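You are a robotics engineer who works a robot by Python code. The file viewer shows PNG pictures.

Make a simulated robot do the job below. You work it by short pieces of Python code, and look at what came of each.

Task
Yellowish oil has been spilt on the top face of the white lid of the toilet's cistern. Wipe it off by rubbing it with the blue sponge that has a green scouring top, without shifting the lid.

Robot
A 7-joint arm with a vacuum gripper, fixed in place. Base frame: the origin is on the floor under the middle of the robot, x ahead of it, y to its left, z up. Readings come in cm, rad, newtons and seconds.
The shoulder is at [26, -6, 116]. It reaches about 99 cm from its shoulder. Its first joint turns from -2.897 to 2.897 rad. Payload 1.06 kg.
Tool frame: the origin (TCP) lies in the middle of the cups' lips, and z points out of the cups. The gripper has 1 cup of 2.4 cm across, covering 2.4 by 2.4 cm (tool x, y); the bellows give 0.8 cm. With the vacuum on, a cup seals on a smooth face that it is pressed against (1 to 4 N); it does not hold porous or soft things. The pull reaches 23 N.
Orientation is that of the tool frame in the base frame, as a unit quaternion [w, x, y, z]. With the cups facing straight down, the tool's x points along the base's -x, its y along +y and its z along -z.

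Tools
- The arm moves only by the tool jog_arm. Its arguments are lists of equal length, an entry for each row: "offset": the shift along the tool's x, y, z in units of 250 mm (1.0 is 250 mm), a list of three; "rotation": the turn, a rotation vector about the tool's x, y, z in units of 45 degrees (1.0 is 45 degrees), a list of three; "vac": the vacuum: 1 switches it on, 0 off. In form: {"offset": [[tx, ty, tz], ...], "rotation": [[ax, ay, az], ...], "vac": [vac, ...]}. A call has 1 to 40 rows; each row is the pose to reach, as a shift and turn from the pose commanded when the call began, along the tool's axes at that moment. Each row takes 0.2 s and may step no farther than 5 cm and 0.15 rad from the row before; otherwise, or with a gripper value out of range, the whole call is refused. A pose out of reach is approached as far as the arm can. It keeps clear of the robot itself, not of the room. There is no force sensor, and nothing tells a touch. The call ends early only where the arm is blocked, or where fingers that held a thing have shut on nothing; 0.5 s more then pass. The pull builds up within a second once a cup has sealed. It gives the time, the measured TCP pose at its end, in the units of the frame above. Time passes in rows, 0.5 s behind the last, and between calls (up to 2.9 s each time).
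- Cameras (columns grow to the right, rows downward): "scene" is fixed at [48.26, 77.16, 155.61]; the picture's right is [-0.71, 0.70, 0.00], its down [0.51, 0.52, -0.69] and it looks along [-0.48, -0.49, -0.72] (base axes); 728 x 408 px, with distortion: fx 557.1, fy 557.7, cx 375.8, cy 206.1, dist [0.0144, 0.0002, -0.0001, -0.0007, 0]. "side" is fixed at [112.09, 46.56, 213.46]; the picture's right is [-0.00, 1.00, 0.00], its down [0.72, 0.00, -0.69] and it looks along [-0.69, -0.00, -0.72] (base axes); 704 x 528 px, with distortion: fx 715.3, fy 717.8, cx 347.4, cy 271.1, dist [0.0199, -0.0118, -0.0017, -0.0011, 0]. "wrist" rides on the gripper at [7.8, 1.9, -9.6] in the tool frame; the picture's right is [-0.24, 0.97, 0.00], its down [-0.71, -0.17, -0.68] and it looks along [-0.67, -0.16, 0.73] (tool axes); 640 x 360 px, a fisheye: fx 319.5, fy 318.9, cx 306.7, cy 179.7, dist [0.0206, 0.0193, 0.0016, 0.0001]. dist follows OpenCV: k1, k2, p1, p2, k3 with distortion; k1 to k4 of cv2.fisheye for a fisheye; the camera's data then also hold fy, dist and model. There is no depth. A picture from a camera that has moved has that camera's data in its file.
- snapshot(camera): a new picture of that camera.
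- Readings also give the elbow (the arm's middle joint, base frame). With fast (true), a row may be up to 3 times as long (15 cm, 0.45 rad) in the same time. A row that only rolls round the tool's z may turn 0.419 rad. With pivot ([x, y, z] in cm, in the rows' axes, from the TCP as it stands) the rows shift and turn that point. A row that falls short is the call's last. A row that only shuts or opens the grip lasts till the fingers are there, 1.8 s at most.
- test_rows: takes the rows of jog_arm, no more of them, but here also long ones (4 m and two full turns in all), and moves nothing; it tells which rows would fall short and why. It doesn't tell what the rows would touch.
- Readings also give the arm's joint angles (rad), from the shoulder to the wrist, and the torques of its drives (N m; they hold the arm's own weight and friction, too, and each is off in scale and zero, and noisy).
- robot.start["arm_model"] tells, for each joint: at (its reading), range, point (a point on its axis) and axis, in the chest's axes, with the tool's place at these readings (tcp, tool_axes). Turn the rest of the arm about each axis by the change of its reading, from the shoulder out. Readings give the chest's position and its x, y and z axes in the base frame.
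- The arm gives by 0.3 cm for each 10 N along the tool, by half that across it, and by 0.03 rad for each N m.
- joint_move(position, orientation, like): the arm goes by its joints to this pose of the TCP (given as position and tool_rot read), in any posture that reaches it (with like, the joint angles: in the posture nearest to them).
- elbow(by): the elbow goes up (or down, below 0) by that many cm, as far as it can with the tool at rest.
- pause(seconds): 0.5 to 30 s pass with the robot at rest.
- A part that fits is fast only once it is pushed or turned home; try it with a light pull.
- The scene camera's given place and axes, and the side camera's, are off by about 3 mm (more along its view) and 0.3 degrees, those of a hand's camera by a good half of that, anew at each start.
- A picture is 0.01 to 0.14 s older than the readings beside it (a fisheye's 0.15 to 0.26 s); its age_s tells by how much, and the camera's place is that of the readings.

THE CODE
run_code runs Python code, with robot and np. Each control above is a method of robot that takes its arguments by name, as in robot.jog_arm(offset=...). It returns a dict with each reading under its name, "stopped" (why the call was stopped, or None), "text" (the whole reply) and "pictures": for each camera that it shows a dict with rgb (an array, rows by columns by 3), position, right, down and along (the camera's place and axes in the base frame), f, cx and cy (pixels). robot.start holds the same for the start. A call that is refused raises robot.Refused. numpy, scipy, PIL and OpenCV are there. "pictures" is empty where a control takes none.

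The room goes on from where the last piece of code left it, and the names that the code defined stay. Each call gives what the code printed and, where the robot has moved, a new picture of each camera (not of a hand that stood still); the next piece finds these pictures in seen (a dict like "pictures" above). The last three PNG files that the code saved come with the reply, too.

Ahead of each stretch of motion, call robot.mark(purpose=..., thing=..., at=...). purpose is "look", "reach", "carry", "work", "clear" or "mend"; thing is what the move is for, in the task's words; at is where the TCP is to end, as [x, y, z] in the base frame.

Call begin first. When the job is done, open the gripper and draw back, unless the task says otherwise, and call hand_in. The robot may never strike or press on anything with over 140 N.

Request:
begin()

```text
The code runs in /workdir/runs/start0.
clock: 0.0
position: [34.08, 34.67, 104.29]
tool_rot: [0.0, 0.0, 1.0, 0.0]
joint angles: [-1.593, 0.361, -0.058, 2.224, 0.038, 0.559, 1.506]
joint torques: [0.93, -15.72, -0.21, -3.35, -0.29, 0.05, 0.2]
elbow: [25.81, 11.98, 153.18]
chest position: [26.14, 0.07, 115.92]
chest axes: [[1.0, -0.0002, -0.0007], [0.0002, 1.0, -0.0005], [0.0007, 0.0005, 1.0]]
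at 0 s; pictures: scene, wrist, side
```

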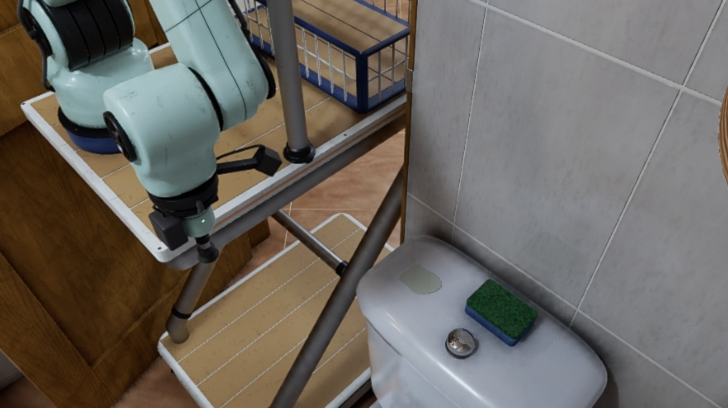

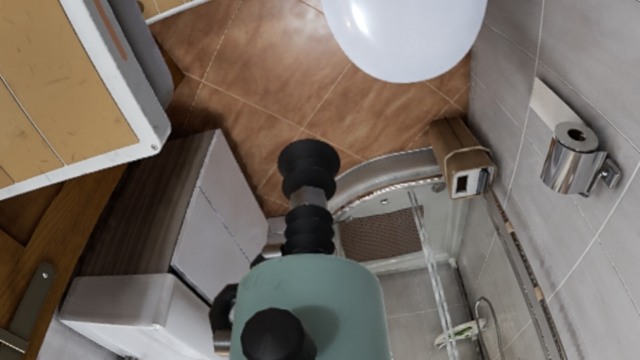

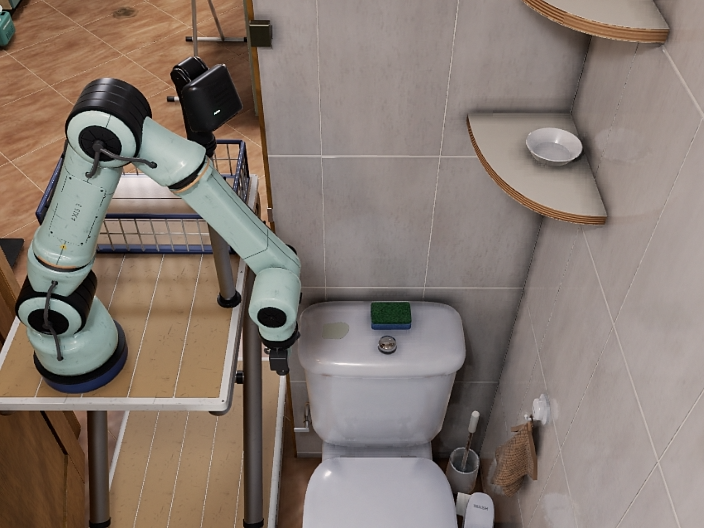

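```python
import numpy as np, cv2
from PIL import Image
s=robot.start
for k,v in s.items():
    if k!='pictures': print(k, v)
for c,p in s['pictures'].items():
    print(c,{k:(v if k!='rgb' else v.shape) for k,v in p.items()})
def crop(p,box,sc,name):
    im=Image.fromarray(p['rgb']).crop(box); im=im.resize((im.width*sc,im.height*sc),Image.BICUBIC); im.save(name)
crop(s['pictures']['scene'],(340,220,620,408),5,'a.png')
crop(s['pictures']['side'],(280,280,480,400),7,'b.png')
print([m for m in dir(robot) if not m.startswith('_')])
```

```text
stopped None
text clock: 0.0
position: [34.08, 34.67, 104.29]
tool_rot: [0.0, 0.0, 1.0, 0.0]
joint angles: [-1.593, 0.361, -0.058, 2.224, 0.038, 0.559, 1.506]
joint torques: [0.93, -15.72, -0.21, -3.35, -0.29, 0.05, 0.2]
elbow: [25.81, 11.98, 153.18]
chest position: [26.14, 0.07, 115.92]
chest axes: [[1.0, -0.0002, -0.0007], [0.0002, 1.0, -0.0005], [0.0007, 0.0005, 1.0]]
clock 0.0
position [34.08, 34.67, 104.29]
tool_rot [0.0, 0.0, 1.0, 0.0]
joint angles [-1.593, 0.361, -0.058, 2.224, 0.038, 0.559, 1.506]
joint torques [0.93, -15.72, -0.21, -3.35, -0.29, 0.05, 0.2]
elbow [25.81, 11.98, 153.18]
chest position [26.14, 0.07, 115.92]
chest axes [[1.0, -0.0002, -0.0007], [0.0002, 1.0, -0.0005], [0.0007, 0.0005, 1.0]]
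arm_model {'at': [-1.59331, 0.36181, -0.05777, 2.22285, 0.03857, 0.55763, 1.50674], 'range': [[-2.86234, 2.86234], [-1.46608, 2.05949], [-2.56563, 2.56563], [0.03491, 2.56563], [-2.86234, 2.86234], [-2.00713, 2.00713], [-3.00197, 3.00197]], 'point': [[-0.08, -6.05, -14.95], [-0.09, -6.06, 0.05], [-0.19, -1.68, 11.65], [-0.3, 12.25, 37.32], [0.17, 21.8, 29.47], [7.83, 34.55, 8.33], [7.83, 34.55, 1.33]], 'axis': [[0.0007, 0.0005, -1.0], [-0.9997, -0.0225, -0.0008], [-0.0087, 0.3535, 0.9354], [-0.9993, 0.0314, -0.0211], [0.0346, 0.5287, -0.8481], [-0.9979, 0.0642, -0.0007], [0.0007, 0.0007, -1.0]], 'slides': [False, False, False, False, False, False, False], 'tcp': [7.84, 34.56, -11.47], 'tool_axes': [[-1.0, 0.0002, -0.0007], [0.0002, 1.0, 0.0007], [0.0007, 0.0007, -1.0]]}
scene {'position': array([ 48.26,  77.16, 155.61]), 'right': array([-0.712 ,  0.7022,  0.    ]), 'down': array([ 0.5088,  0.5159, -0.6892]), 'along': array([-0.4839, -0.4907, -0.7246]), 'f': 557.1, 'cx': 375.8, 'cy': 206.1, 'fy': 557.7, 'dist': array([ 0.0144,  0.0002, -0.0001, -0.0007,  0.    ]), 'model': 'radial', 'age_s': 0.041, 'rgb': (408, 728, 3)}
wrist {'position': array([ 26.09,  36.65, 113.93]), 'right': array([ 0.2371,  0.9715, -0.001 ]), 'down': array([ 0.7076, -0.172 ,  0.6852]), 'along': array([ 0.6656, -0.1632, -0.7283]), 'f': 319.5, 'cx': 306.7, 'cy': 179.7, 'fy': 318.9, 'dist': array([0.0206, 0.0193, 0.0016, 0.0001]), 'model': 'fisheye', 'age_s': 0.197, 'rgb': (360, 640, 3)}
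side {'position': array([112.09,  46.56, 213.46]), 'right': array([-0.0039,  1.    ,  0.    ]), 'down': array([ 0.7247,  0.0028, -0.6891]), 'along': array([-0.6891, -0.0027, -0.7247]), 'f': 715.3, 'cx': 347.4, 'cy': 271.1, 'fy': 717.8, 'dist': array([ 0.0199, -0.0118, -0.0017, -0.0011,  0.    ]), 'model': 'radial', 'age_s': 0.05, 'rgb': (528, 704, 3)}
['Refused', 'start']
at 0 s; pictures: a.png, b.png
```

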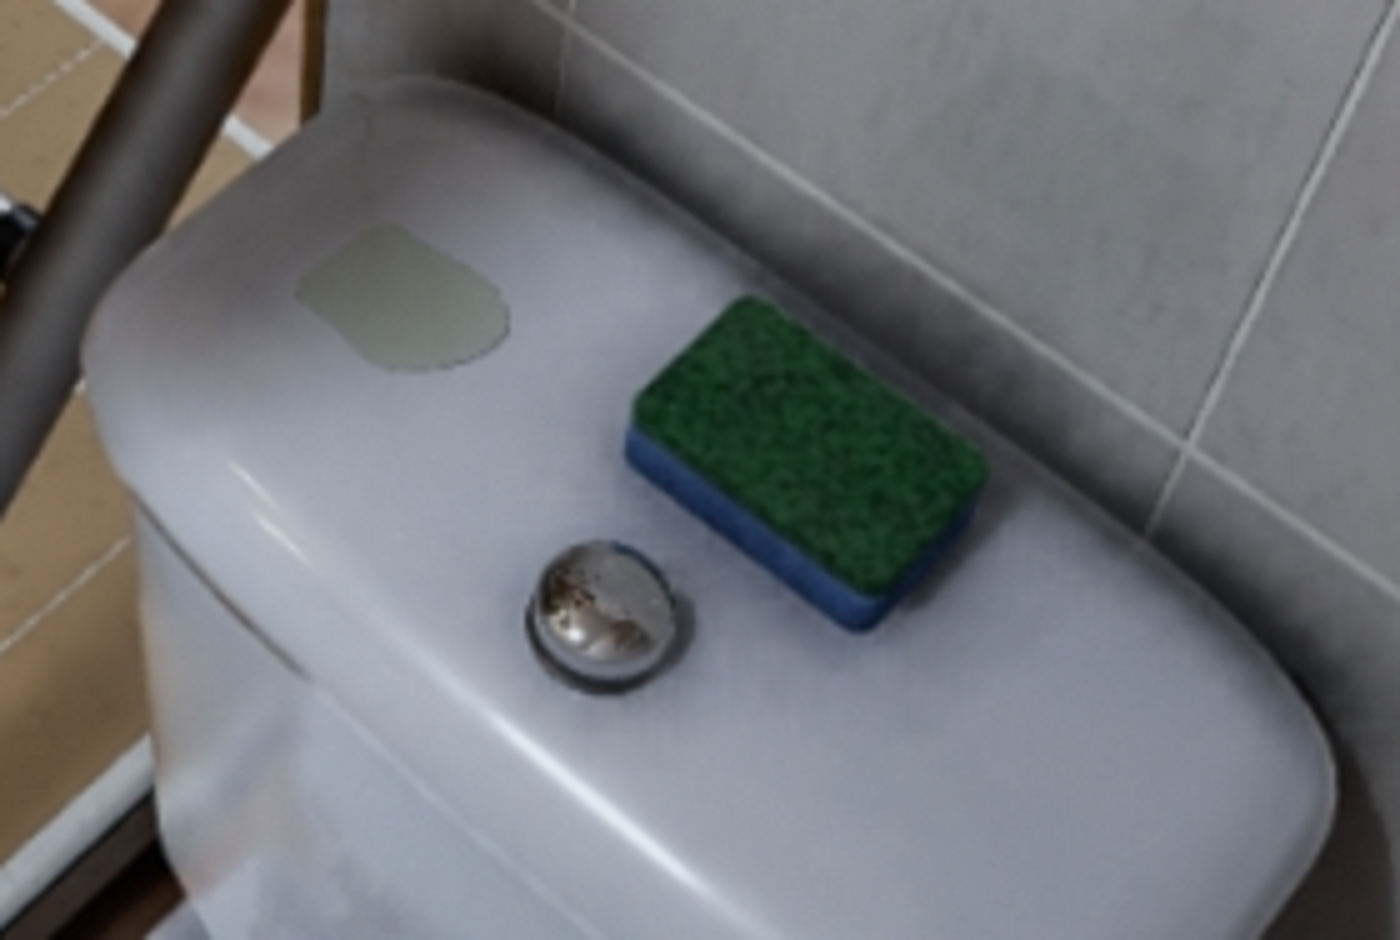

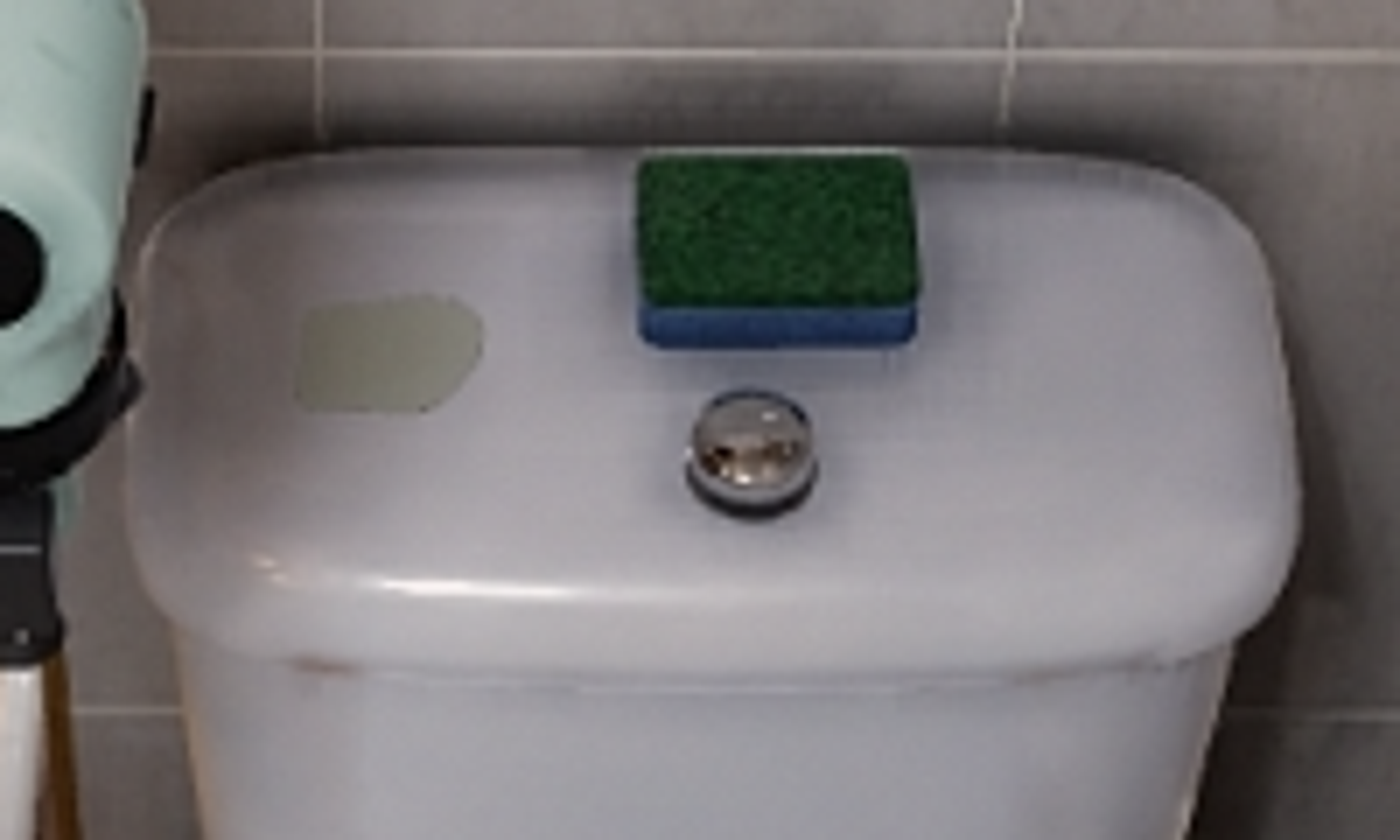

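```python
from scipy.spatial.transform import Rotation as Rot
from scipy.optimize import least_squares
def KK(p): return np.array([[p['f'],0,p['cx']],[0,p.get('fy',p['f']),p['cy']],[0,0,1.]])
def RR(p): return np.array([p['right'],p['down'],p['along']],float)
def ray(p,uv):
    uv=np.array(uv,float).reshape(-1,1,2)
    if p['model']=='fisheye': n=cv2.fisheye.undistortPoints(uv,KK(p),np.array(p['dist'],float))
    else: n=cv2.undistortPoints(uv,KK(p),np.array(p['dist'],float))
    n=n.reshape(-1,2); d=np.c_[n,np.ones(len(n))]@RR(p)
    return d/np.linalg.norm(d,axis=1,keepdims=True)
def proj(p,X):
    X=np.array(X,float).reshape(-1,3); c=((X-p['position'])@RR(p).T).reshape(-1,1,3)
    if p['model']=='fisheye': uv,_=cv2.fisheye.projectPoints(c,np.zeros(3),np.zeros(3),KK(p),np.array(p['dist'],float))
    else: uv,_=cv2.projectPoints(c,np.zeros(3),np.zeros(3),KK(p),np.array(p['dist'],float))
    return uv.reshape(-1,2)
def onz(p,uv,z):
    d=ray(p,uv); o=np.array(p['position']); return o+d*((z-o[2])/d[:,2])[:,None]
def tri(*obs):
    A=np.zeros((3,3));b=np.zeros(3)
    for p,uv in obs:
        d=ray(p,uv)[0];M=np.eye(3)-np.outer(d,d);A+=M;b+=M@p['position']
    X=np.linalg.solve(A,b)
    return X.round(2),[(proj(p,X)[0]-uv).round(1) for p,uv in obs]
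def avg(cam,n=8):
    ps=[robot.snapshot(camera=cam)['pictures'][cam] for i in range(n)]
    p=dict(ps[-1]); p['rgb']=np.mean([q['rgb'].astype(float) for q in ps],0).round().astype(np.uint8); return p
sc0=avg('scene'); sd0=avg('side')
A=lambda u,v:np.array([340+(u+.5)/5-.5,220+(v+.5)/5-.5]); B=lambda u,v:np.array([280+(u+.5)/7-.5,280+(v+.5)/7-.5])
for n,a,b in [('sp back -y',(748,287),(637,155)),('sp back +y',(998,460),(910,153)),('sp front +y',(878,604),(921,305)),('sp front -y',(625,412),(638,307)),
  ('sp front +y bot',(862,640),(917,346)),('sp front -y bot',(620,455),(640,349)),('button',(605,603),(752,443)),('oil c',(402,298),(388,355)),('oil fl',(293,292),(296,405)),('oil bl',(385,222),(305,315)),
  ('tile1',(570,22),(319,50)),('tile2',(1187,447),(1010,56))]:
    print(n,tri((sc0,A(*a)),(sd0,B(*b))))
crop(sc0,(385,250,555,370),8,'a.png')
crop(sd0,(310,290,430,365),11,'b.png')
crop(sc0,(80,40,330,290),5,'c.png')
```

```text
sp back -y (array([-2.58, 51.72, 82.24]), [array([-0.2,  0.6]), array([-0.1, -0.4])])
sp back +y (array([-2.65, 61.18, 82.38]), [array([-0.2,  1. ]), array([-0.3, -0.6])])
sp front +y (array([ 3.39, 61.29, 81.38]), [array([-0.1,  0.7]), array([-0.2, -0.4])])
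sp front -y (array([ 3.43, 51.65, 81.3 ]), [array([-0.2,  0.7]), array([-0.2, -0.4])])
sp front +y bot (array([ 3.57, 61.26, 79.42]), [array([-0.1,  0.8]), array([-0.3, -0.4])])
sp front -y bot (array([ 3.42, 51.78, 79.  ]), [array([-0.1,  0.6]), array([-0.2, -0.4])])
button (array([ 8.84, 55.37, 80.77]), [array([-0.1,  0.7]), array([-0.2, -0.4])])
oil c (array([ 4.4 , 43.12, 79.92]), [array([-0.2,  0.8]), array([-0.2, -0.5])])
oil fl (array([ 6.41, 40.09, 79.47]), [array([ 0. , -0.1]), array([0. , 0.1])])
oil bl (array([ 2.  , 40.2 , 79.14]), [array([-0.2,  0.9]), array([-0.2, -0.6])])
tile1 (array([-6.86, 40.58, 82.88]), [array([-0.2,  0.5]), array([-0.1, -0.3])])
tile2 (array([-7.19, 64.98, 82.39]), [array([-0.2,  1. ]), array([-0.2, -0.6])])
at 0 s; pictures: a.png, b.png, c.png
```

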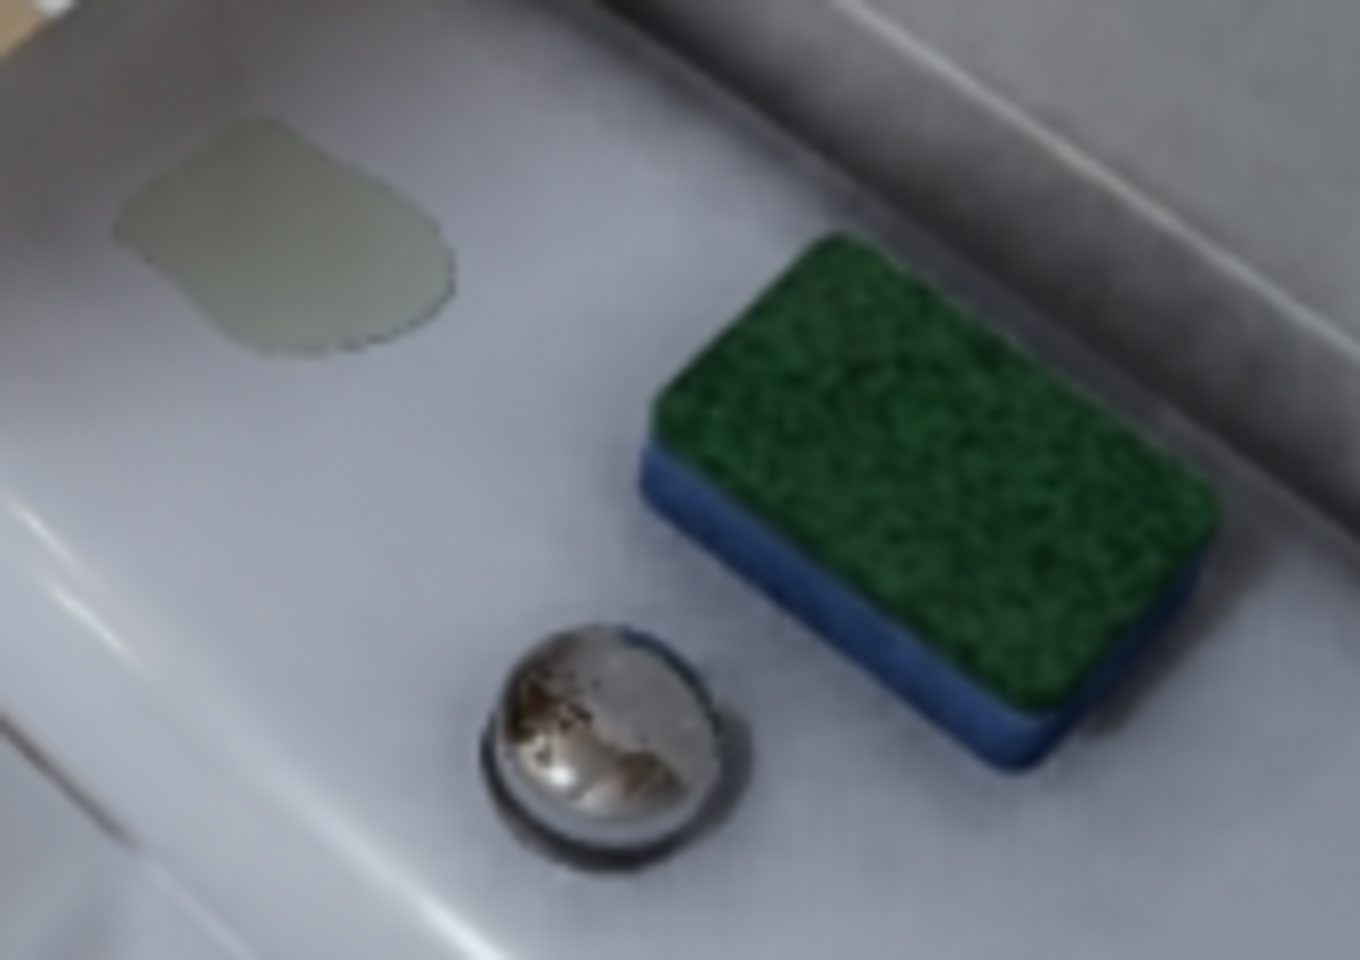

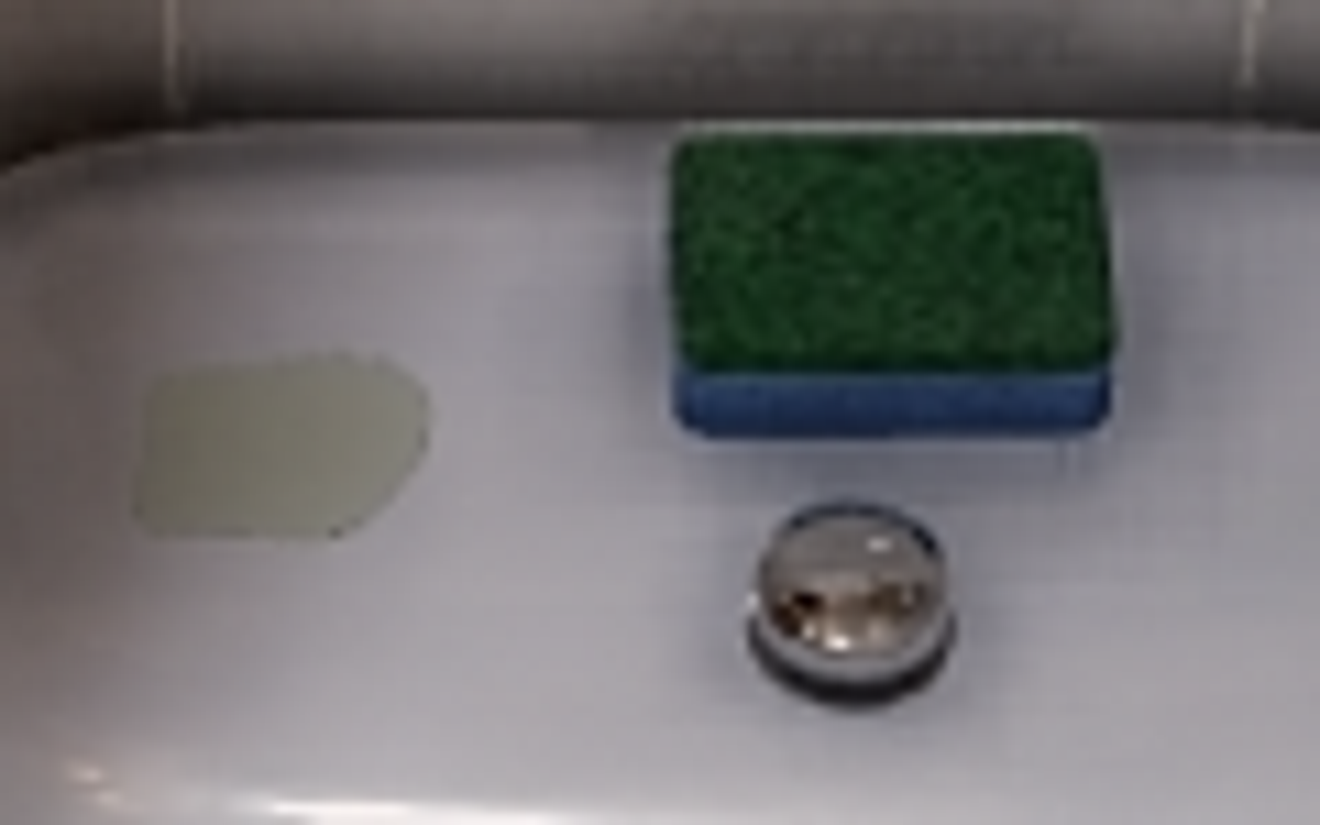

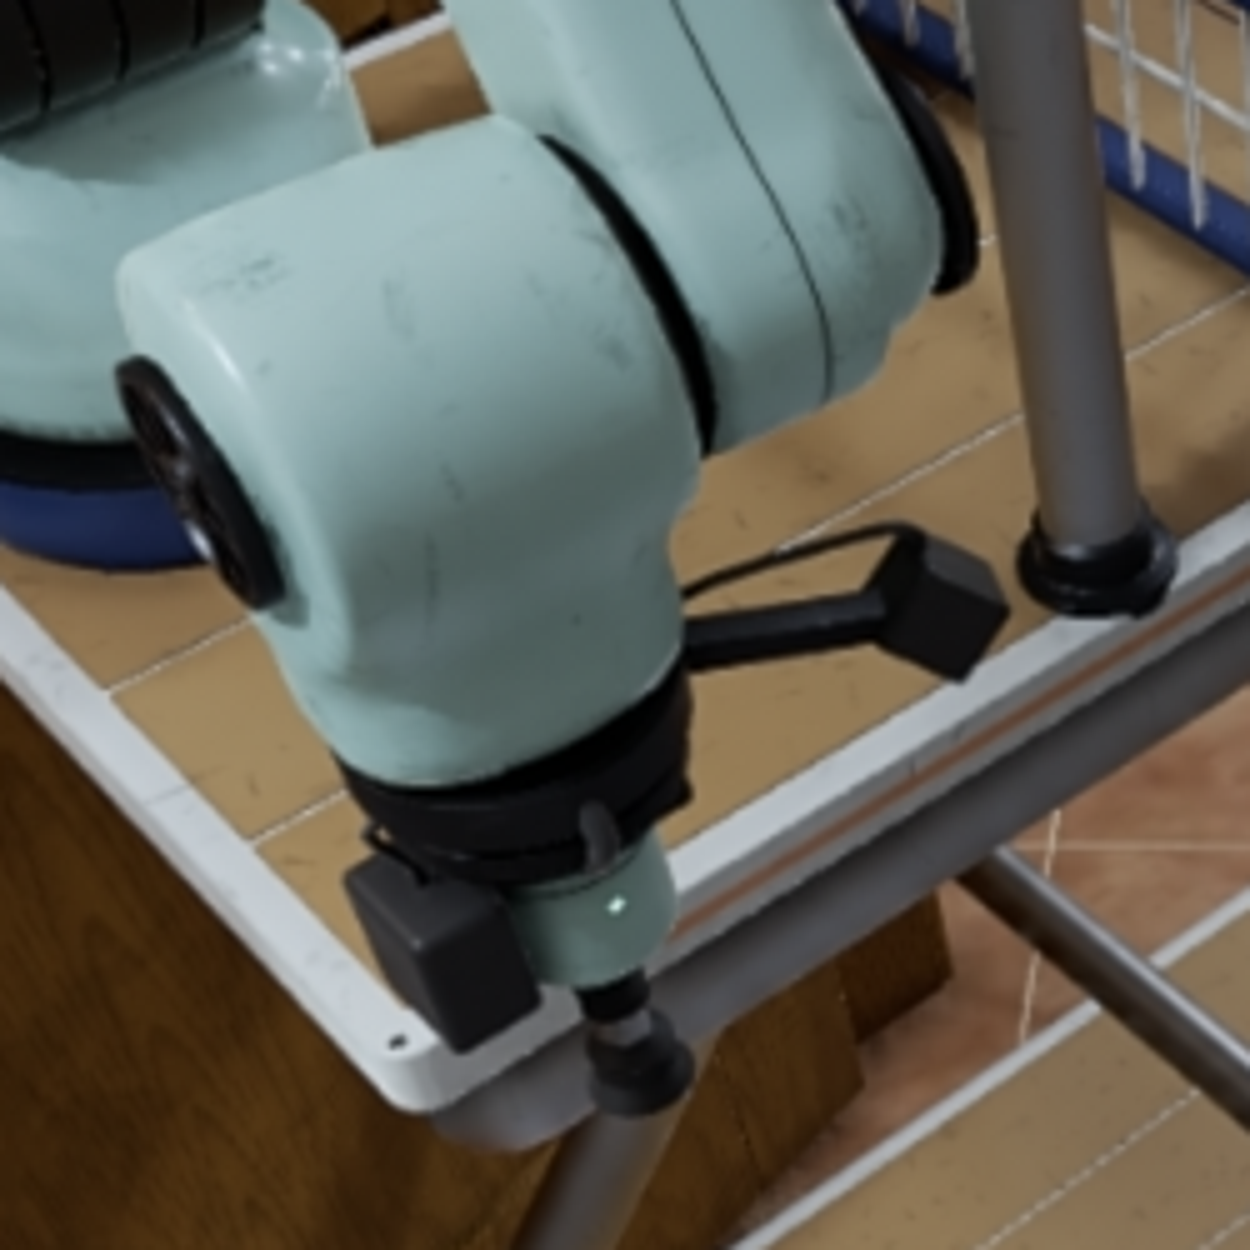

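```python
am=s['arm_model']; q0=np.array(am['at']); CP=np.array(s['chest position']); CA=np.array(s['chest axes'])
PT=np.array(am['point'])@CA+CP; AX=np.array(am['axis'])@CA; AX/=np.linalg.norm(AX,axis=1,keepdims=True)
T0=np.array(am['tcp'])@CA+CP; R0=(np.array(am['tool_axes'])@CA).T; RG=np.array(am['range'])
def fkall(q):
    R=np.eye(3);t=np.zeros(3);out=[]
    for i in range(7):
        r=Rot.from_rotvec(AX[i]*(q[i]-q0[i])).as_matrix()
        t=t+R@(PT[i]-r@PT[i]); R=R@r; out.append((R,t))
    return out
def fk(q):
    R,t=fkall(q)[-1]; return R@T0+t,R@R0
print(PT.round(1),T0)
print('pole base',tri((sc0,np.array([299,152.])),(sd0,np.array([229.5,298.]))))
print('cart corner',tri((sc0,np.array([159.3,248.])),(sd0,np.array([221,404.]))))
print('tcp proj',proj(sc0,T0),proj(sd0,T0))
def draw(p,pts,box,sc,name,lines=[]):
    im=np.array(Image.fromarray(p['rgb']).crop(box).resize(((box[2]-box[0])*sc,(box[3]-box[1])*sc),Image.BICUBIC))
    f=lambda X:((proj(p,X)-box[:2]+.5)*sc-.5)
    if len(pts):
      for u in f(pts): cv2.circle(im,tuple(int(round(x)) for x in u),4,(255,0,0),-1)
    for L in lines: cv2.polylines(im,[f(L).round().astype(np.int32)],False,(255,255,0),1)
    Image.fromarray(im).save(name)
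W5=PT[4]+AX[4]*24.93
draw(sd0,np.r_[PT,[T0,W5]],(0,40,320,430),4,'a.png')
draw(sc0,np.r_[PT,[T0,W5],[PT[5]+AX[5]*k for k in (-6,-4,10,12,14)]],(0,0,420,300),3,'b.png')
```

```text
[[ 26.   -6.  101. ]
 [ 26.   -6.  116. ]
 [ 26.   -1.6 127.6]
 [ 25.9  12.3 153.2]
 [ 26.3  21.9 145.4]
 [ 34.   34.6 124.2]
 [ 34.   34.6 117.2]] [ 33.978883  34.622697 104.427232]
pole base (array([ 9.71, 20.66, 97.29]), [array([-0.1,  0.1]), array([-0. , -0.1])])
cart corner (array([35.43, 21.8 , 96.01]), [array([-0.5,  1.8]), array([-0.5, -1.2])])
tcp proj [[206.25163416 258.3237321 ]] [[284.74135621 370.9976217 ]]
at 0 s; pictures: a.png, b.png
```

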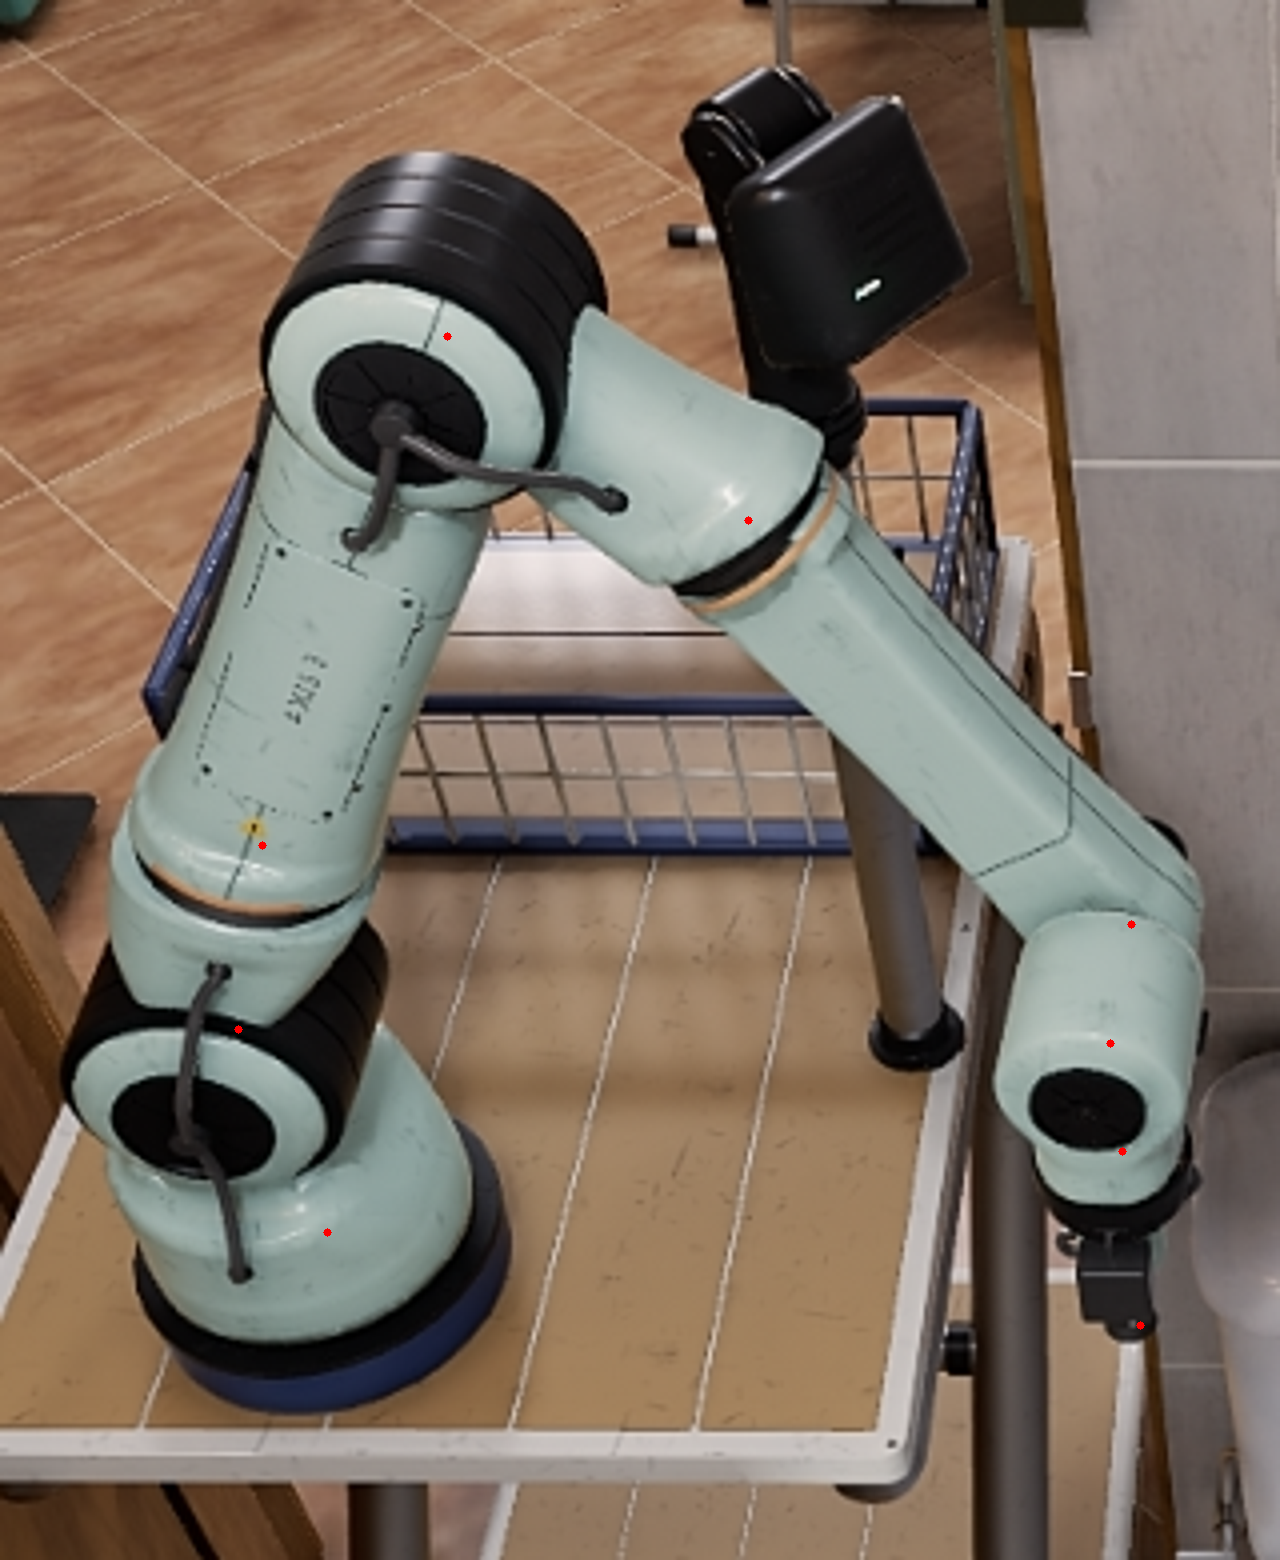

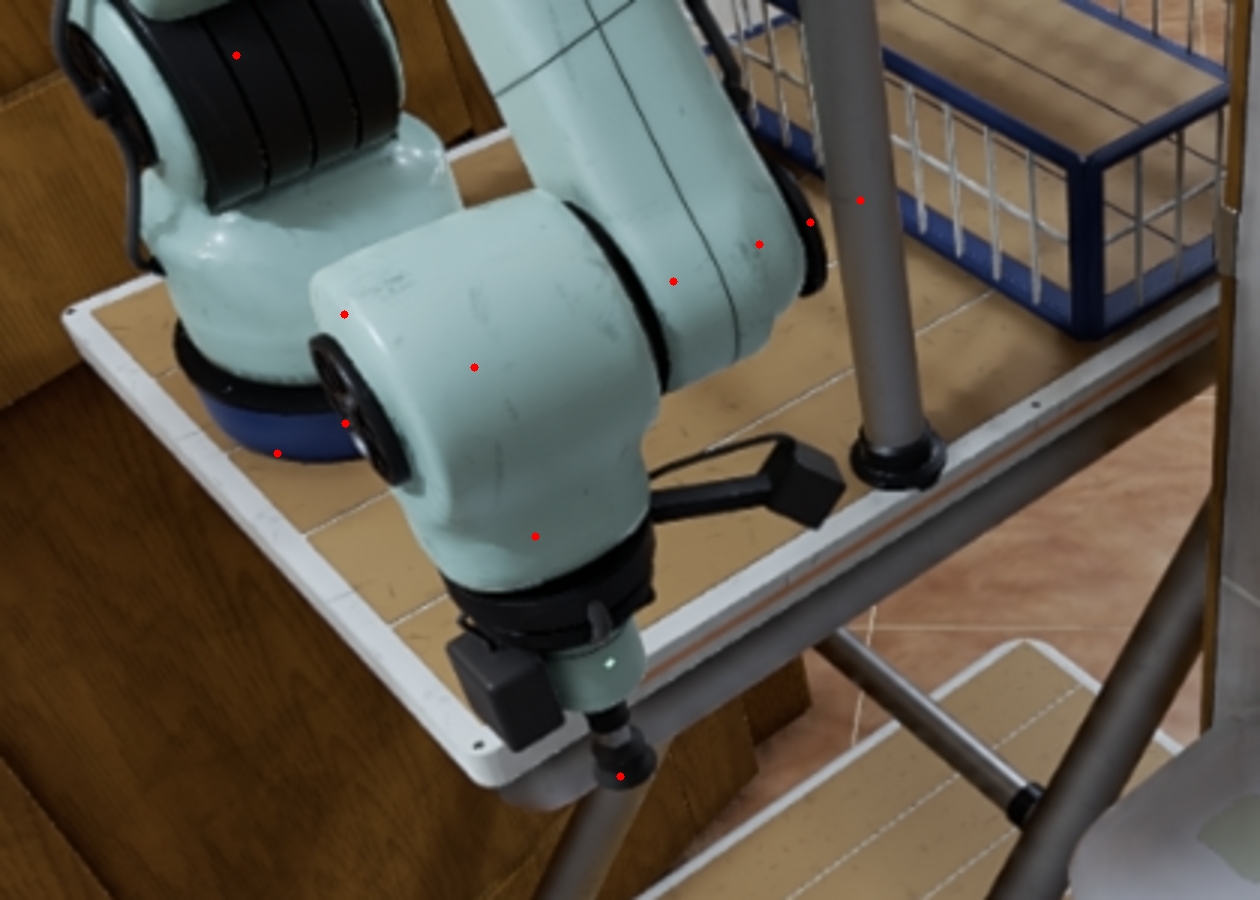

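```python
def Rdown(yaw,tilt=(0,0,0)): return Rot.from_rotvec(np.radians(tilt)).as_matrix()@Rot.from_euler('z',yaw,degrees=True).as_matrix()@np.diag([-1.,1,-1])
def quat(R):
    x,y,z,w=Rot.from_matrix(R).as_quat(); return [w,x,y,z]
def Rq(q): return Rot.from_quat([q[1],q[2],q[3],q[0]]).as_matrix()
def seg(a,b,r,l,n=6,name=''): return [(l,a+(b-a)*t,r,name) for t in np.linspace(0,1,n)]
SPH=seg(PT[1],PT[3],6,2,name='upper')+seg(PT[3]-AX[3]*3,PT[3]+AX[3]*3,7.5,3,2,'elbow')+seg(PT[3],PT[4],5,3,3,'l4')+seg(PT[4],W5+AX[5]*.7,4.6,4,10,'fore')+seg(PT[5]+AX[5]*5,PT[5]+AX[5]*8.3,4.5,4,3,'w5')+seg(PT[5]-AX[5]*1,PT[5]+AX[5]*3,4.7,5,3,'w6')+seg(PT[5],PT[6]-[0,0,3],4.2,5,3,'w7')+[(6,T0+R0@[8.2,2,-10.2],2.2,'cam'),(6,T0+R0@[-3.5,0,-7],2.5,'box')]
def clear(q):
    F=fkall(q);res={}
    for l,c,r,n in SPH:
        X=F[l][0]@c+F[l][1]
        d={'wall':(X[0]+7 if X[1]>29 else np.hypot(X[0]+7,X[1]-29))-r,'pole':np.hypot(X[0]-9.7,X[1]-20.7)-1.9-r,
           'cart':np.linalg.norm(np.maximum(np.abs(X-[0,0,93])-[36.5,23,3.5],0))-r,'head':np.linalg.norm(np.maximum(np.abs(X-[10,24,147])-[8,5,7],0))-r}
        for k,v in d.items():
            if k not in res or v<res[k][0]: res[k]=(round(float(v),1),n)
    return res
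def ik(p,R,qi,q3=None):
    def f(q):
        a,b=fk(q); e=[*(a-p),*(30*Rot.from_matrix(b@R.T).as_rotvec())]
        if q3 is not None: e.append(30*(q[2]-q3))
        else: e+=list(0.01*(q-qi))
        return e
    r=least_squares(f,np.clip(qi,RG[:,0]+1e-3,RG[:,1]-1e-3),bounds=(RG[:,0],RG[:,1])); return r.x,r.cost
np.set_printoptions(suppress=True,precision=3,linewidth=170)
for P in [(0.4,56.5,81),(4.3,40,81)]:
  print(P)
  for br,qi,yaw in [('norm',np.array([-1.9,1,0,1.6,0,.5,0]),-90),('flip+',np.array([-1.9,1,0,1.6,2.7,-.5,0]),-180),('flip-',np.array([-1.9,1,0,1.6,-2.7,-.5,0]),-180)]:
    for q3 in np.arange(-1.5,1.51,.3):
        best=None
        for q7 in (-2,0,2):
            qi[6]=q7;q,c=ik(np.array(P),Rdown(yaw),qi,q3)
            if c<1e-3: best=q;break
        if best is not None:
            F=fkall(q);print(br,q.round(2),(F[2][0]@PT[3]+F[2][1]).round(0),clear(q))
```

```text
5, 'upper'), 'cart': (4.4, 'elbow'), 'head': (25.2, 'upper')}
flip+ [-2.52  1.77 -1.5   0.99  1.7   1.4  -1.63] [ -5.  21. 107.] {'wall': (-5.8, 'l4'), 'pole': (1.9, 'upper'), 'cart': (0.5, 'elbow'), 'head': (22.9, 'elbow')}
flip+ [-2.49  1.62 -1.2   0.99  1.41  1.23 -1.63] [ -4.  22. 112.] {'wall': (-5.7, 'l4'), 'pole': (1.3, 'upper'), 'cart': (5.6, 'elbow'), 'head': (18.0, 'elbow')}
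flip+ [-2.43  1.49 -0.9   1.01  1.1   1.07 -1.58] [ -3.  24. 117.] {'wall': (-5.4, 'w5'), 'pole': (-0.3, 'upper'), 'cart': (10.6, 'elbow'), 'head': (13.6, 'elbow')}
flip+ [-2.33  1.38 -0.6   1.05  0.77  0.92 -1.48] [ -1.  25. 121.] {'wall': (-5.4, 'w5'), 'pole': (-2.6, 'upper'), 'cart': (13.5, 'upper'), 'head': (10.1, 'elbow')}
flip+ [-2.21  1.29 -0.3   1.11  0.41  0.79 -1.31] [  3.  27. 124.] {'wall': (-5.1, 'w5'), 'pole': (-5.6, 'upper'), 'cart': (13.5, 'upper'), 'head': (7.8, 'elbow')}
flip+ [-2.06  1.23  0.    1.2  -0.    0.71 -1.08] [  7.  30. 126.] {'wall': (-4.4, 'w5'), 'pole': (-5.8, 'upper'), 'cart': (13.5, 'upper'), 'head': (6.5, 'elbow')}
flip+ [-1.71  1.29  0.3   1.11  2.73 -0.79  2.09] [ 19.  34. 124.] {'wall': (1.4, 'box'), 'pole': (4.3, 'upper'), 'cart': (13.5, 'upper'), 'head': (8.4, 'elbow')}
flip+ [-1.59  1.38  0.6   1.05  2.37 -0.92  2.25] [ 23.  35. 121.] {'wall': (1.4, 'box'), 'pole': (6.8, 'upper'), 'cart': (13.5, 'upper'), 'head': (11.1, 'elbow')}
flip+ [-1.5   1.49  0.9   1.01  2.04 -1.07  2.36] [ 26.  36. 117.] {'wall': (1.4, 'box'), 'pole': (8.6, 'upper'), 'cart': (13.5, 'upper'), 'head': (15.1, 'elbow')}
flip+ [-1.43  1.62  1.2   0.99  1.73 -1.23  2.41] [ 28.  35. 112.] {'wall': (1.4, 'box'), 'pole': (9.8, 'upper'), 'cart': (10.3, 'elbow'), 'head': (19.8, 'elbow')}
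flip+ [-1.4   1.77  1.5   0.99  1.44 -1.4   2.41] [ 29.  35. 107.] {'wall': (1.4, 'box'), 'pole': (10.5, 'upper'), 'cart': (6.0, 'elbow'), 'head': (24.3, 'upper')}
flip- [-2.57  1.82 -1.5   1.41 -1.34 -1.46  1.13] [ -5.  19. 106.] {'wall': (-2.0, 'l4'), 'pole': (3.1, 'upper'), 'cart': (-1.3, 'elbow'), 'head': (25.0, 'elbow')}
flip- [-2.52  1.59 -1.2   1.42 -1.61 -1.2   1.1 ] [ -5.  21. 114.] {'wall': (-2.0, 'l4'), 'pole': (2.2, 'upper'), 'cart': (7.1, 'elbow'), 'head': (16.8, 'elbow')}
flip- [-2.4   1.39 -0.9   1.41 -1.91 -0.96  1.16] [ -2.  24. 121.] {'wall': (-0.7, 'elbow'), 'pole': (-1.2, 'upper'), 'cart': (13.5, 'upper'), 'head': (9.6, 'elbow')}
flip- [-2.23  1.27 -0.6   1.37 -2.27 -0.78  1.32] [  3.  27. 125.] {'wall': (0.8, 'elbow'), 'pole': (-5.9, 'upper'), 'cart': (13.5, 'upper'), 'head': (5.7, 'elbow')}
flip- [-2.04  1.22 -0.3   1.29 -2.69 -0.69  1.58] [  9.  30. 127.] {'wall': (1.4, 'box'), 'pole': (-4.2, 'upper'), 'cart': (13.5, 'upper'), 'head': (5.2, 'elbow')}
flip- [-1.88  1.22  0.3   1.29 -0.45  0.69 -0.8 ] [ 13.  32. 127.] {'wall': (-3.0, 'w5'), 'pole': (-1.3, 'upper'), 'cart': (13.5, 'upper'), 'head': (5.1, 'elbow')}
flip- [-1.69  1.27  0.6   1.37 -0.88  0.78 -0.54] [ 19.  34. 125.] {'wall': (-1.4, 'w5'), 'pole': (4.0, 'upper'), 'cart': (13.5, 'upper'), 'head': (6.4, 'elbow')}
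flip- [-1.52  1.39  0.9   1.41 -1.23  0.96 -0.38] [ 25.  35. 121.] {'wall': (-0.2, 'w5'), 'pole': (7.9, 'upper'), 'cart': (13.5, 'upper'), 'head': (11.1, 'elbow')}
flip- [-1.4   1.59  1.2   1.42 -1.53  1.2  -0.33] [ 29.  35. 114.] {'wall': (0.2, 'w5'), 'pole': (10.6, 'upper'), 'cart': (11.5, 'elbow'), 'head': (18.9, 'elbow')}
flip- [-1.35  1.82  1.5   1.41 -1.81  1.46 -0.35] [ 31.  34. 106.] {'wall': (0.0, 'w5'), 'pole': (11.5, 'upper'), 'cart': (4.4, 'elbow'), 'head': (25.2, 'upper')}
(4.3, 40, 81)
norm [-2.84  1.58 -1.2   1.67  1.62  1.2   2.72] [-12.  10. 114.] {'wall': (-5.1, 'fore'), 'pole': (10.4, 'upper'), 'cart': (7.1, 'fore'), 'head': (20.6, 'elbow')}
norm [-2.71  1.29 -0.9   2.07 -1.52 -0.85 -0.85] [ -9.  14. 125.] {'wall': (1.5, 'fore'), 'pole': (4.4, 'fore'), 'cart': (7.1, 'w5'), 'head': (9.1, 'elbow')}
norm [-2.47  1.09 -0.6   2.07 -1.69 -0.53 -0.84] [ -3.  19. 132.] {'wall': (2.0, 'l4'), 'pole': (0.7, 'elbow'), 'cart': (7.2, 'w5'), 'head': (-0.8, 'elbow')}
norm [-2.2   0.99 -0.3   2.05 -2.03 -0.28 -0.64] [  6.  24. 136.] {'wall': (4.1, 'elbow'), 'pole': (-5.5, 'upper'), 'cart': (8.3, 'w5'), 'head': (-3.8, 'elbow')}
norm [-2.15  1.    0.    1.88 -0.    0.27 -2.57] [  6.  25. 135.] {'wall': (-0.2, 'w5'), 'pole': (-5.9, 'upper'), 'cart': (8.7, 'w5'), 'head': (-2.6, 'elbow')}
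norm [-1.83  0.99  0.3   2.05 -1.11  0.28 -1.62] [ 16.  29. 136.] {'wall': (6.3, 'fore'), 'pole': (-1.5, 'elbow'), 'cart': (5.2, 'w5'), 'head': (-3.8, 'elbow')}
norm [-1.55  1.09  0.6   2.07 -1.45  0.53 -1.42] [ 25.  32. 132.] {'wall': (6.4, 'w6'), 'pole': (5.5, 'w5'), 'cart': (5.3, 'w5'), 'head': (0.4, 'elbow')}
norm [-1.32  1.29  0.9   2.07 -1.63  0.85 -1.41] [ 33.  34. 125.] {'wall': (6.4, 'w6'), 'pole': (5.4, 'w5'), 'cart': (5.3, 'w5'), 'head': (11.4, 'elbow')}
norm [-1.14  1.62  1.2   2.06 -1.8   1.27 -1.47] [ 40.  33. 112.] {'wall': (6.5, 'w6'), 'pole': (5.6, 'w5'), 'cart': (5.2, 'w5'), 'head': (24.3, 'upper')}
norm [-1.07  2.04  1.5   2.05 -2.03  1.72 -1.62] [40. 28. 97.] {'wall': (6.4, 'fore'), 'pole': (5.2, 'fore'), 'cart': (-2.5, 'elbow'), 'head': (29.0, 'upper')}
flip+ [-2.84  1.58 -1.2   1.67  1.62  1.2  -1.99] [-12.  10. 114.] {'wall': (-5.1, 'fore'), 'pole': (10.4, 'upper'), 'cart': (7.1, 'fore'), 'head': (20.6, 'elbow')}
flip+ [-2.7   1.34 -0.9   1.68  1.36  0.89 -1.96] [-10.  14. 123.] {'wall': (-4.8, 'fore'), 'pole': (7.5, 'upper'), 'cart': (11.6, 'fore'), 'head': (10.7, 'elbow')}
flip+ [-2.53  1.17 -0.6   1.7   1.06  0.64 -1.83] [ -5.  18. 129.] {'wall': (-3.4, 'fore'), 'pole': (3.3, 'upper'), 'cart': (12.6, 'w6'), 'head': (3.1, 'elbow')}
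flip+ [-2.35  1.06 -0.3   1.75  0.66  0.43 -1.56] [  0.  22. 133.] {'wall': (-1.5, 'w5'), 'pole': (-1.7, 'upper'), 'cart': (12.6, 'fore'), 'head': (-1.1, 'elbow')}
flip+ [-2.15  1.   -0.    1.88 -0.    0.27 -0.99] [  6.  25. 135.] {'wall': (-0.2, 'w5'), 'pole': (-5.9, 'upper'), 'cart': (8.7, 'w5'), 'head': (-2.6, 'elbow')}
flip+ [-1.67  1.06  0.3   1.75  2.48 -0.43  2.44] [ 21.  32. 133.] {'wall': (5.3, 'box'), 'pole': (3.9, 'elbow'), 'cart': (12.1, 'w6'), 'head': (-0.8, 'elbow')}
flip+ [-1.49  1.17  0.6   1.7   2.08 -0.64  2.72] [ 27.  33. 129.] {'wall': (5.3, 'box'), 'pole': (9.3, 'upper'), 'cart': (11.9, 'w6'), 'head': (4.5, 'elbow')}
flip+ [-1.32  1.34  0.9   1.68  1.78 -0.89  2.85] [ 33.  34. 123.] {'wall': (5.3, 'box'), 'pole': (12.6, 'w6'), 'cart': (11.9, 'w6'), 'head': (12.8, 'elbow')}
flip+ [-1.19  1.58  1.2   1.67  1.52 -1.2   2.87] [ 38.  34. 114.] {'wall': (5.3, 'box'), 'pole': (12.6, 'w6'), 'cart': (10.8, 'elbow'), 'head': (22.8, 'elbow')}
flip+ [-1.11  1.88  1.5   1.68  1.26 -1.54  2.81] [ 40.  31. 103.] {'wall': (5.3, 'box'), 'pole': (12.6, 'w6'), 'cart': (1.2, 'elbow'), 'head': (27.6, 'upper')}
flip- [-2.71  1.29 -0.9   2.07 -1.52 -0.85  0.72] [ -9.  14. 125.] {'wall': (1.5, 'fore'), 'pole': (4.4, 'fore'), 'cart': (7.1, 'w5'), 'head': (9.1, 'elbow')}
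flip- [-2.47  1.09 -0.6   2.07 -1.69 -0.53  0.73] [ -3.  19. 132.] {'wall': (2.0, 'l4'), 'pole': (0.7, 'elbow'), 'cart': (7.2, 'w5'), 'head': (-0.8, 'elbow')}
flip- [-2.2   0.99 -0.3   2.05 -2.03 -0.28  0.93] [  6.  24. 136.] {'wall': (4.1, 'elbow'), 'pole': (-5.5, 'upper'), 'cart': (8.3, 'w5'), 'head': (-3.8, 'elbow')}
flip- [-1.83  0.99  0.3   2.05 -1.11  0.28 -0.05] [ 16.  29. 136.] {'wall': (5.3, 'box'), 'pole': (-1.5, 'elbow'), 'cart': (5.2, 'w5'), 'head': (-3.8, 'elbow')}
flip- [-1.55  1.09  0.6   2.07 -1.45  0.53  0.15] [ 25.  32. 132.] {'wall': (5.3, 'box'), 'pole': (5.5, 'w5'), 'cart': (5.3, 'w5'), 'head': (0.4, 'elbow')}
flip- [-1.32  1.29  0.9   2.07 -1.63  0.85  0.16] [ 33.  34. 125.] {'wall': (5.3, 'box'), 'pole': (5.4, 'w5'), 'cart': (5.3, 'w5'), 'head': (11.4, 'elbow')}
flip- [-1.14  1.62  1.2   2.06 -1.8   1.27  0.1 ] [ 40.  33. 112.] {'wall': (5.3, 'box'), 'pole': (5.5, 'w5'), 'cart': (5.2, 'w5'), 'head': (24.3, 'upper')}
flip- [-1.07  2.04  1.5   2.05 -2.03  1.73 -0.04] [40. 28. 97.] {'wall': (5.3, 'box'), 'pole': (5.2, 'fore'), 'cart': (-2.5, 'elbow'), 'head': (29.0, 'upper')}
at 0 s; pictures: none, as the robot has not moved
```

```python
YAW=-100
for P in [(0.5,56.5,81),(0.8,48,81),(4.3,46,81),(4.3,40,81),(3,56.5,89)]:
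    q,c=ik(np.array(P),Rdown(YAW),np.array([-1.5,1.4,.8,1.1,2.1,-1,1.]),.8);print(P,q.round(2),round(c,5),clear(q))
qpre=q
for t in np.linspace(0,1,11):
    qq=q0+(qpre-q0)*t;p,R=fk(qq);print(round(t,1),p.round(1),R[:,2].round(2),clear(qq))
# outlines
def masks(p):
    r=cv2.resize(p['rgb'],None,fx=4,fy=4,interpolation=cv2.INTER_CUBIC).astype(float);return r
def rrect(c,yaw,L,W,z,r=.7):
    pts=[]
    for k,(sx,sy) in enumerate([(1,1),(-1,1),(-1,-1),(1,-1)]):
        for a in np.linspace(0,np.pi/2,6)+k*np.pi/2: pts.append([sx*(W/2-r)+r*np.cos(a),sy*(L/2-r)+r*np.sin(a)])
    pts=np.array(pts+pts[:1]);cs,sn=np.cos(yaw),np.sin(yaw)
    return np.c_[pts@np.array([[cs,sn],[-sn,cs]])+c,np.full(len(pts),z)]
def oilc(p,box):
    r=masks(p);m=((r[...,1]-r[...,2])>-1.5)&((r[...,1]-r[...,0])>-3);mm=np.zeros(m.shape,np.uint8);b=np.array(box)*4;mm[b[1]:b[3],b[0]:b[2]]=m[b[1]:b[3],b[0]:b[2]]
    c=max(cv2.findContours(mm,cv2.RETR_EXTERNAL,cv2.CHAIN_APPROX_NONE)[0],key=cv2.contourArea).reshape(-1,2);return (c+.5)/4-.5
o1=oilc(sc0,(397,262,445,298));o2=oilc(sd0,(320,319,352,342))
for z in (79,79.3,79.6,80):
    a=onz(sc0,o1,z);b=onz(sd0,o2,z);print(z,a.min(0),a.max(0),b.min(0),b.max(0))
Ls=[rrect([.45,56.5],0,9.5,6.2,z) for z in (79.3,82.2)]+[onz(sc0,o1,79.4)]
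draw(sc0,[],(345,225,555,370),6,'a.png',Ls);draw(sd0,[],(290,290,430,385),9,'b.png',Ls)
```

```text
(0.5, 56.5, 81) [-1.52  1.45  0.8   1.03  2.15 -1.02  0.93] 0.0 {'wall': (2.1, 'w6'), 'pole': (8.1, 'upper'), 'cart': (13.5, 'upper'), 'head': (13.7, 'elbow')}
(0.8, 48, 81) [-1.46  1.35  0.8   1.38  2.03 -0.9   1.19] 0.0 {'wall': (2.6, 'w6'), 'pole': (9.6, 'upper'), 'cart': (13.5, 'upper'), 'head': (10.8, 'elbow')}
(4.3, 46, 81) [-1.38  1.32  0.8   1.5   1.98 -0.86  1.23] 0.0 {'wall': (6.1, 'w6'), 'pole': (11.5, 'upper'), 'cart': (13.5, 'upper'), 'head': (11.2, 'elbow')}
(4.3, 40, 81) [-1.38  1.27  0.8   1.68  1.88 -0.8   1.42] 0.0 {'wall': (6.3, 'w6'), 'pole': (11.6, 'upper'), 'cart': (11.1, 'box'), 'head': (9.8, 'elbow')}
(3, 56.5, 89) [-1.45  1.29  0.8   1.15  2.23 -1.05  0.91] 0.0 {'wall': (4.6, 'w6'), 'pole': (9.7, 'upper'), 'cart': (13.5, 'upper'), 'head': (8.5, 'elbow')}
0.0 [ 34.   34.6 104.4] [ 0.  0. -1.] {'wall': (26.7, 'elbow'), 'pole': (6.1, 'elbow'), 'cart': (13.5, 'upper'), 'head': (0.7, 'elbow')}
0.1 [ 28.9  41.2 102.3] [-0.12  0.18 -0.98] {'wall': (25.1, 'elbow'), 'pole': (4.6, 'elbow'), 'cart': (13.5, 'upper'), 'head': (-1.7, 'elbow')}
0.2 [ 24.2  47.2 100.8] [-0.19  0.35 -0.92] {'wall': (23.1, 'w5'), 'pole': (3.8, 'elbow'), 'cart': (13.5, 'upper'), 'head': (-2.7, 'elbow')}
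0.3 [20.1 52.4 99.6] [-0.22  0.5  -0.84] {'wall': (20.5, 'w5'), 'pole': (3.8, 'elbow'), 'cart': (13.5, 'upper'), 'head': (-2.6, 'elbow')}
0.4 [16.8 56.6 98.4] [-0.19  0.61 -0.77] {'wall': (18.0, 'cam'), 'pole': (4.3, 'elbow'), 'cart': (13.5, 'upper'), 'head': (-2.5, 'elbow')}
0.5 [14.3 59.5 97. ] [-0.12  0.67 -0.73] {'wall': (15.8, 'w5'), 'pole': (5.3, 'elbow'), 'cart': (13.5, 'upper'), 'head': (-2.2, 'elbow')}
0.6 [12.4 61.2 95.2] [-0.02  0.67 -0.74] {'wall': (13.9, 'w5'), 'pole': (6.6, 'elbow'), 'cart': (13.5, 'upper'), 'head': (-1.8, 'elbow')}
0.7 [10.6 61.5 93.1] [ 0.07  0.6  -0.8 ] {'wall': (11.3, 'w6'), 'pole': (7.9, 'elbow'), 'cart': (13.5, 'upper'), 'head': (-0.3, 'elbow')}
0.8 [ 8.5 60.6 91. ] [ 0.12  0.45 -0.88] {'wall': (8.1, 'w6'), 'pole': (9.2, 'elbow'), 'cart': (13.5, 'upper'), 'head': (2.3, 'elbow')}
0.9 [ 6.  58.7 89.4] [ 0.1   0.24 -0.96] {'wall': (5.7, 'w6'), 'pole': (9.6, 'upper'), 'cart': (13.5, 'upper'), 'head': (5.3, 'elbow')}
1.0 [ 3.  56.5 89. ] [ 0.  0. -1.] {'wall': (4.6, 'w6'), 'pole': (9.7, 'upper'), 'cart': (13.5, 'upper'), 'head': (8.5, 'elbow')}
79 [ 1.182 39.155 79.   ] [ 6.363 45.959 79.   ] [ 1.603 45.091 79.   ] [ 4.535 46.25  79.   ]
79.3 [ 1.366 39.304 79.3  ] [ 6.527 46.081 79.3  ] [ 1.85  45.095 79.3  ] [ 4.775 46.251 79.3  ]
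79.6 [ 1.55  39.452 79.6  ] [ 6.691 46.204 79.6  ] [ 2.096 45.098 79.6  ] [ 5.015 46.252 79.6  ]
80 [ 1.796 39.651 80.   ] [ 6.91  46.367 80.   ] [ 2.425 45.102 80.   ] [ 5.335 46.253 80.   ]
at 0 s; pictures: a.png, b.png
```

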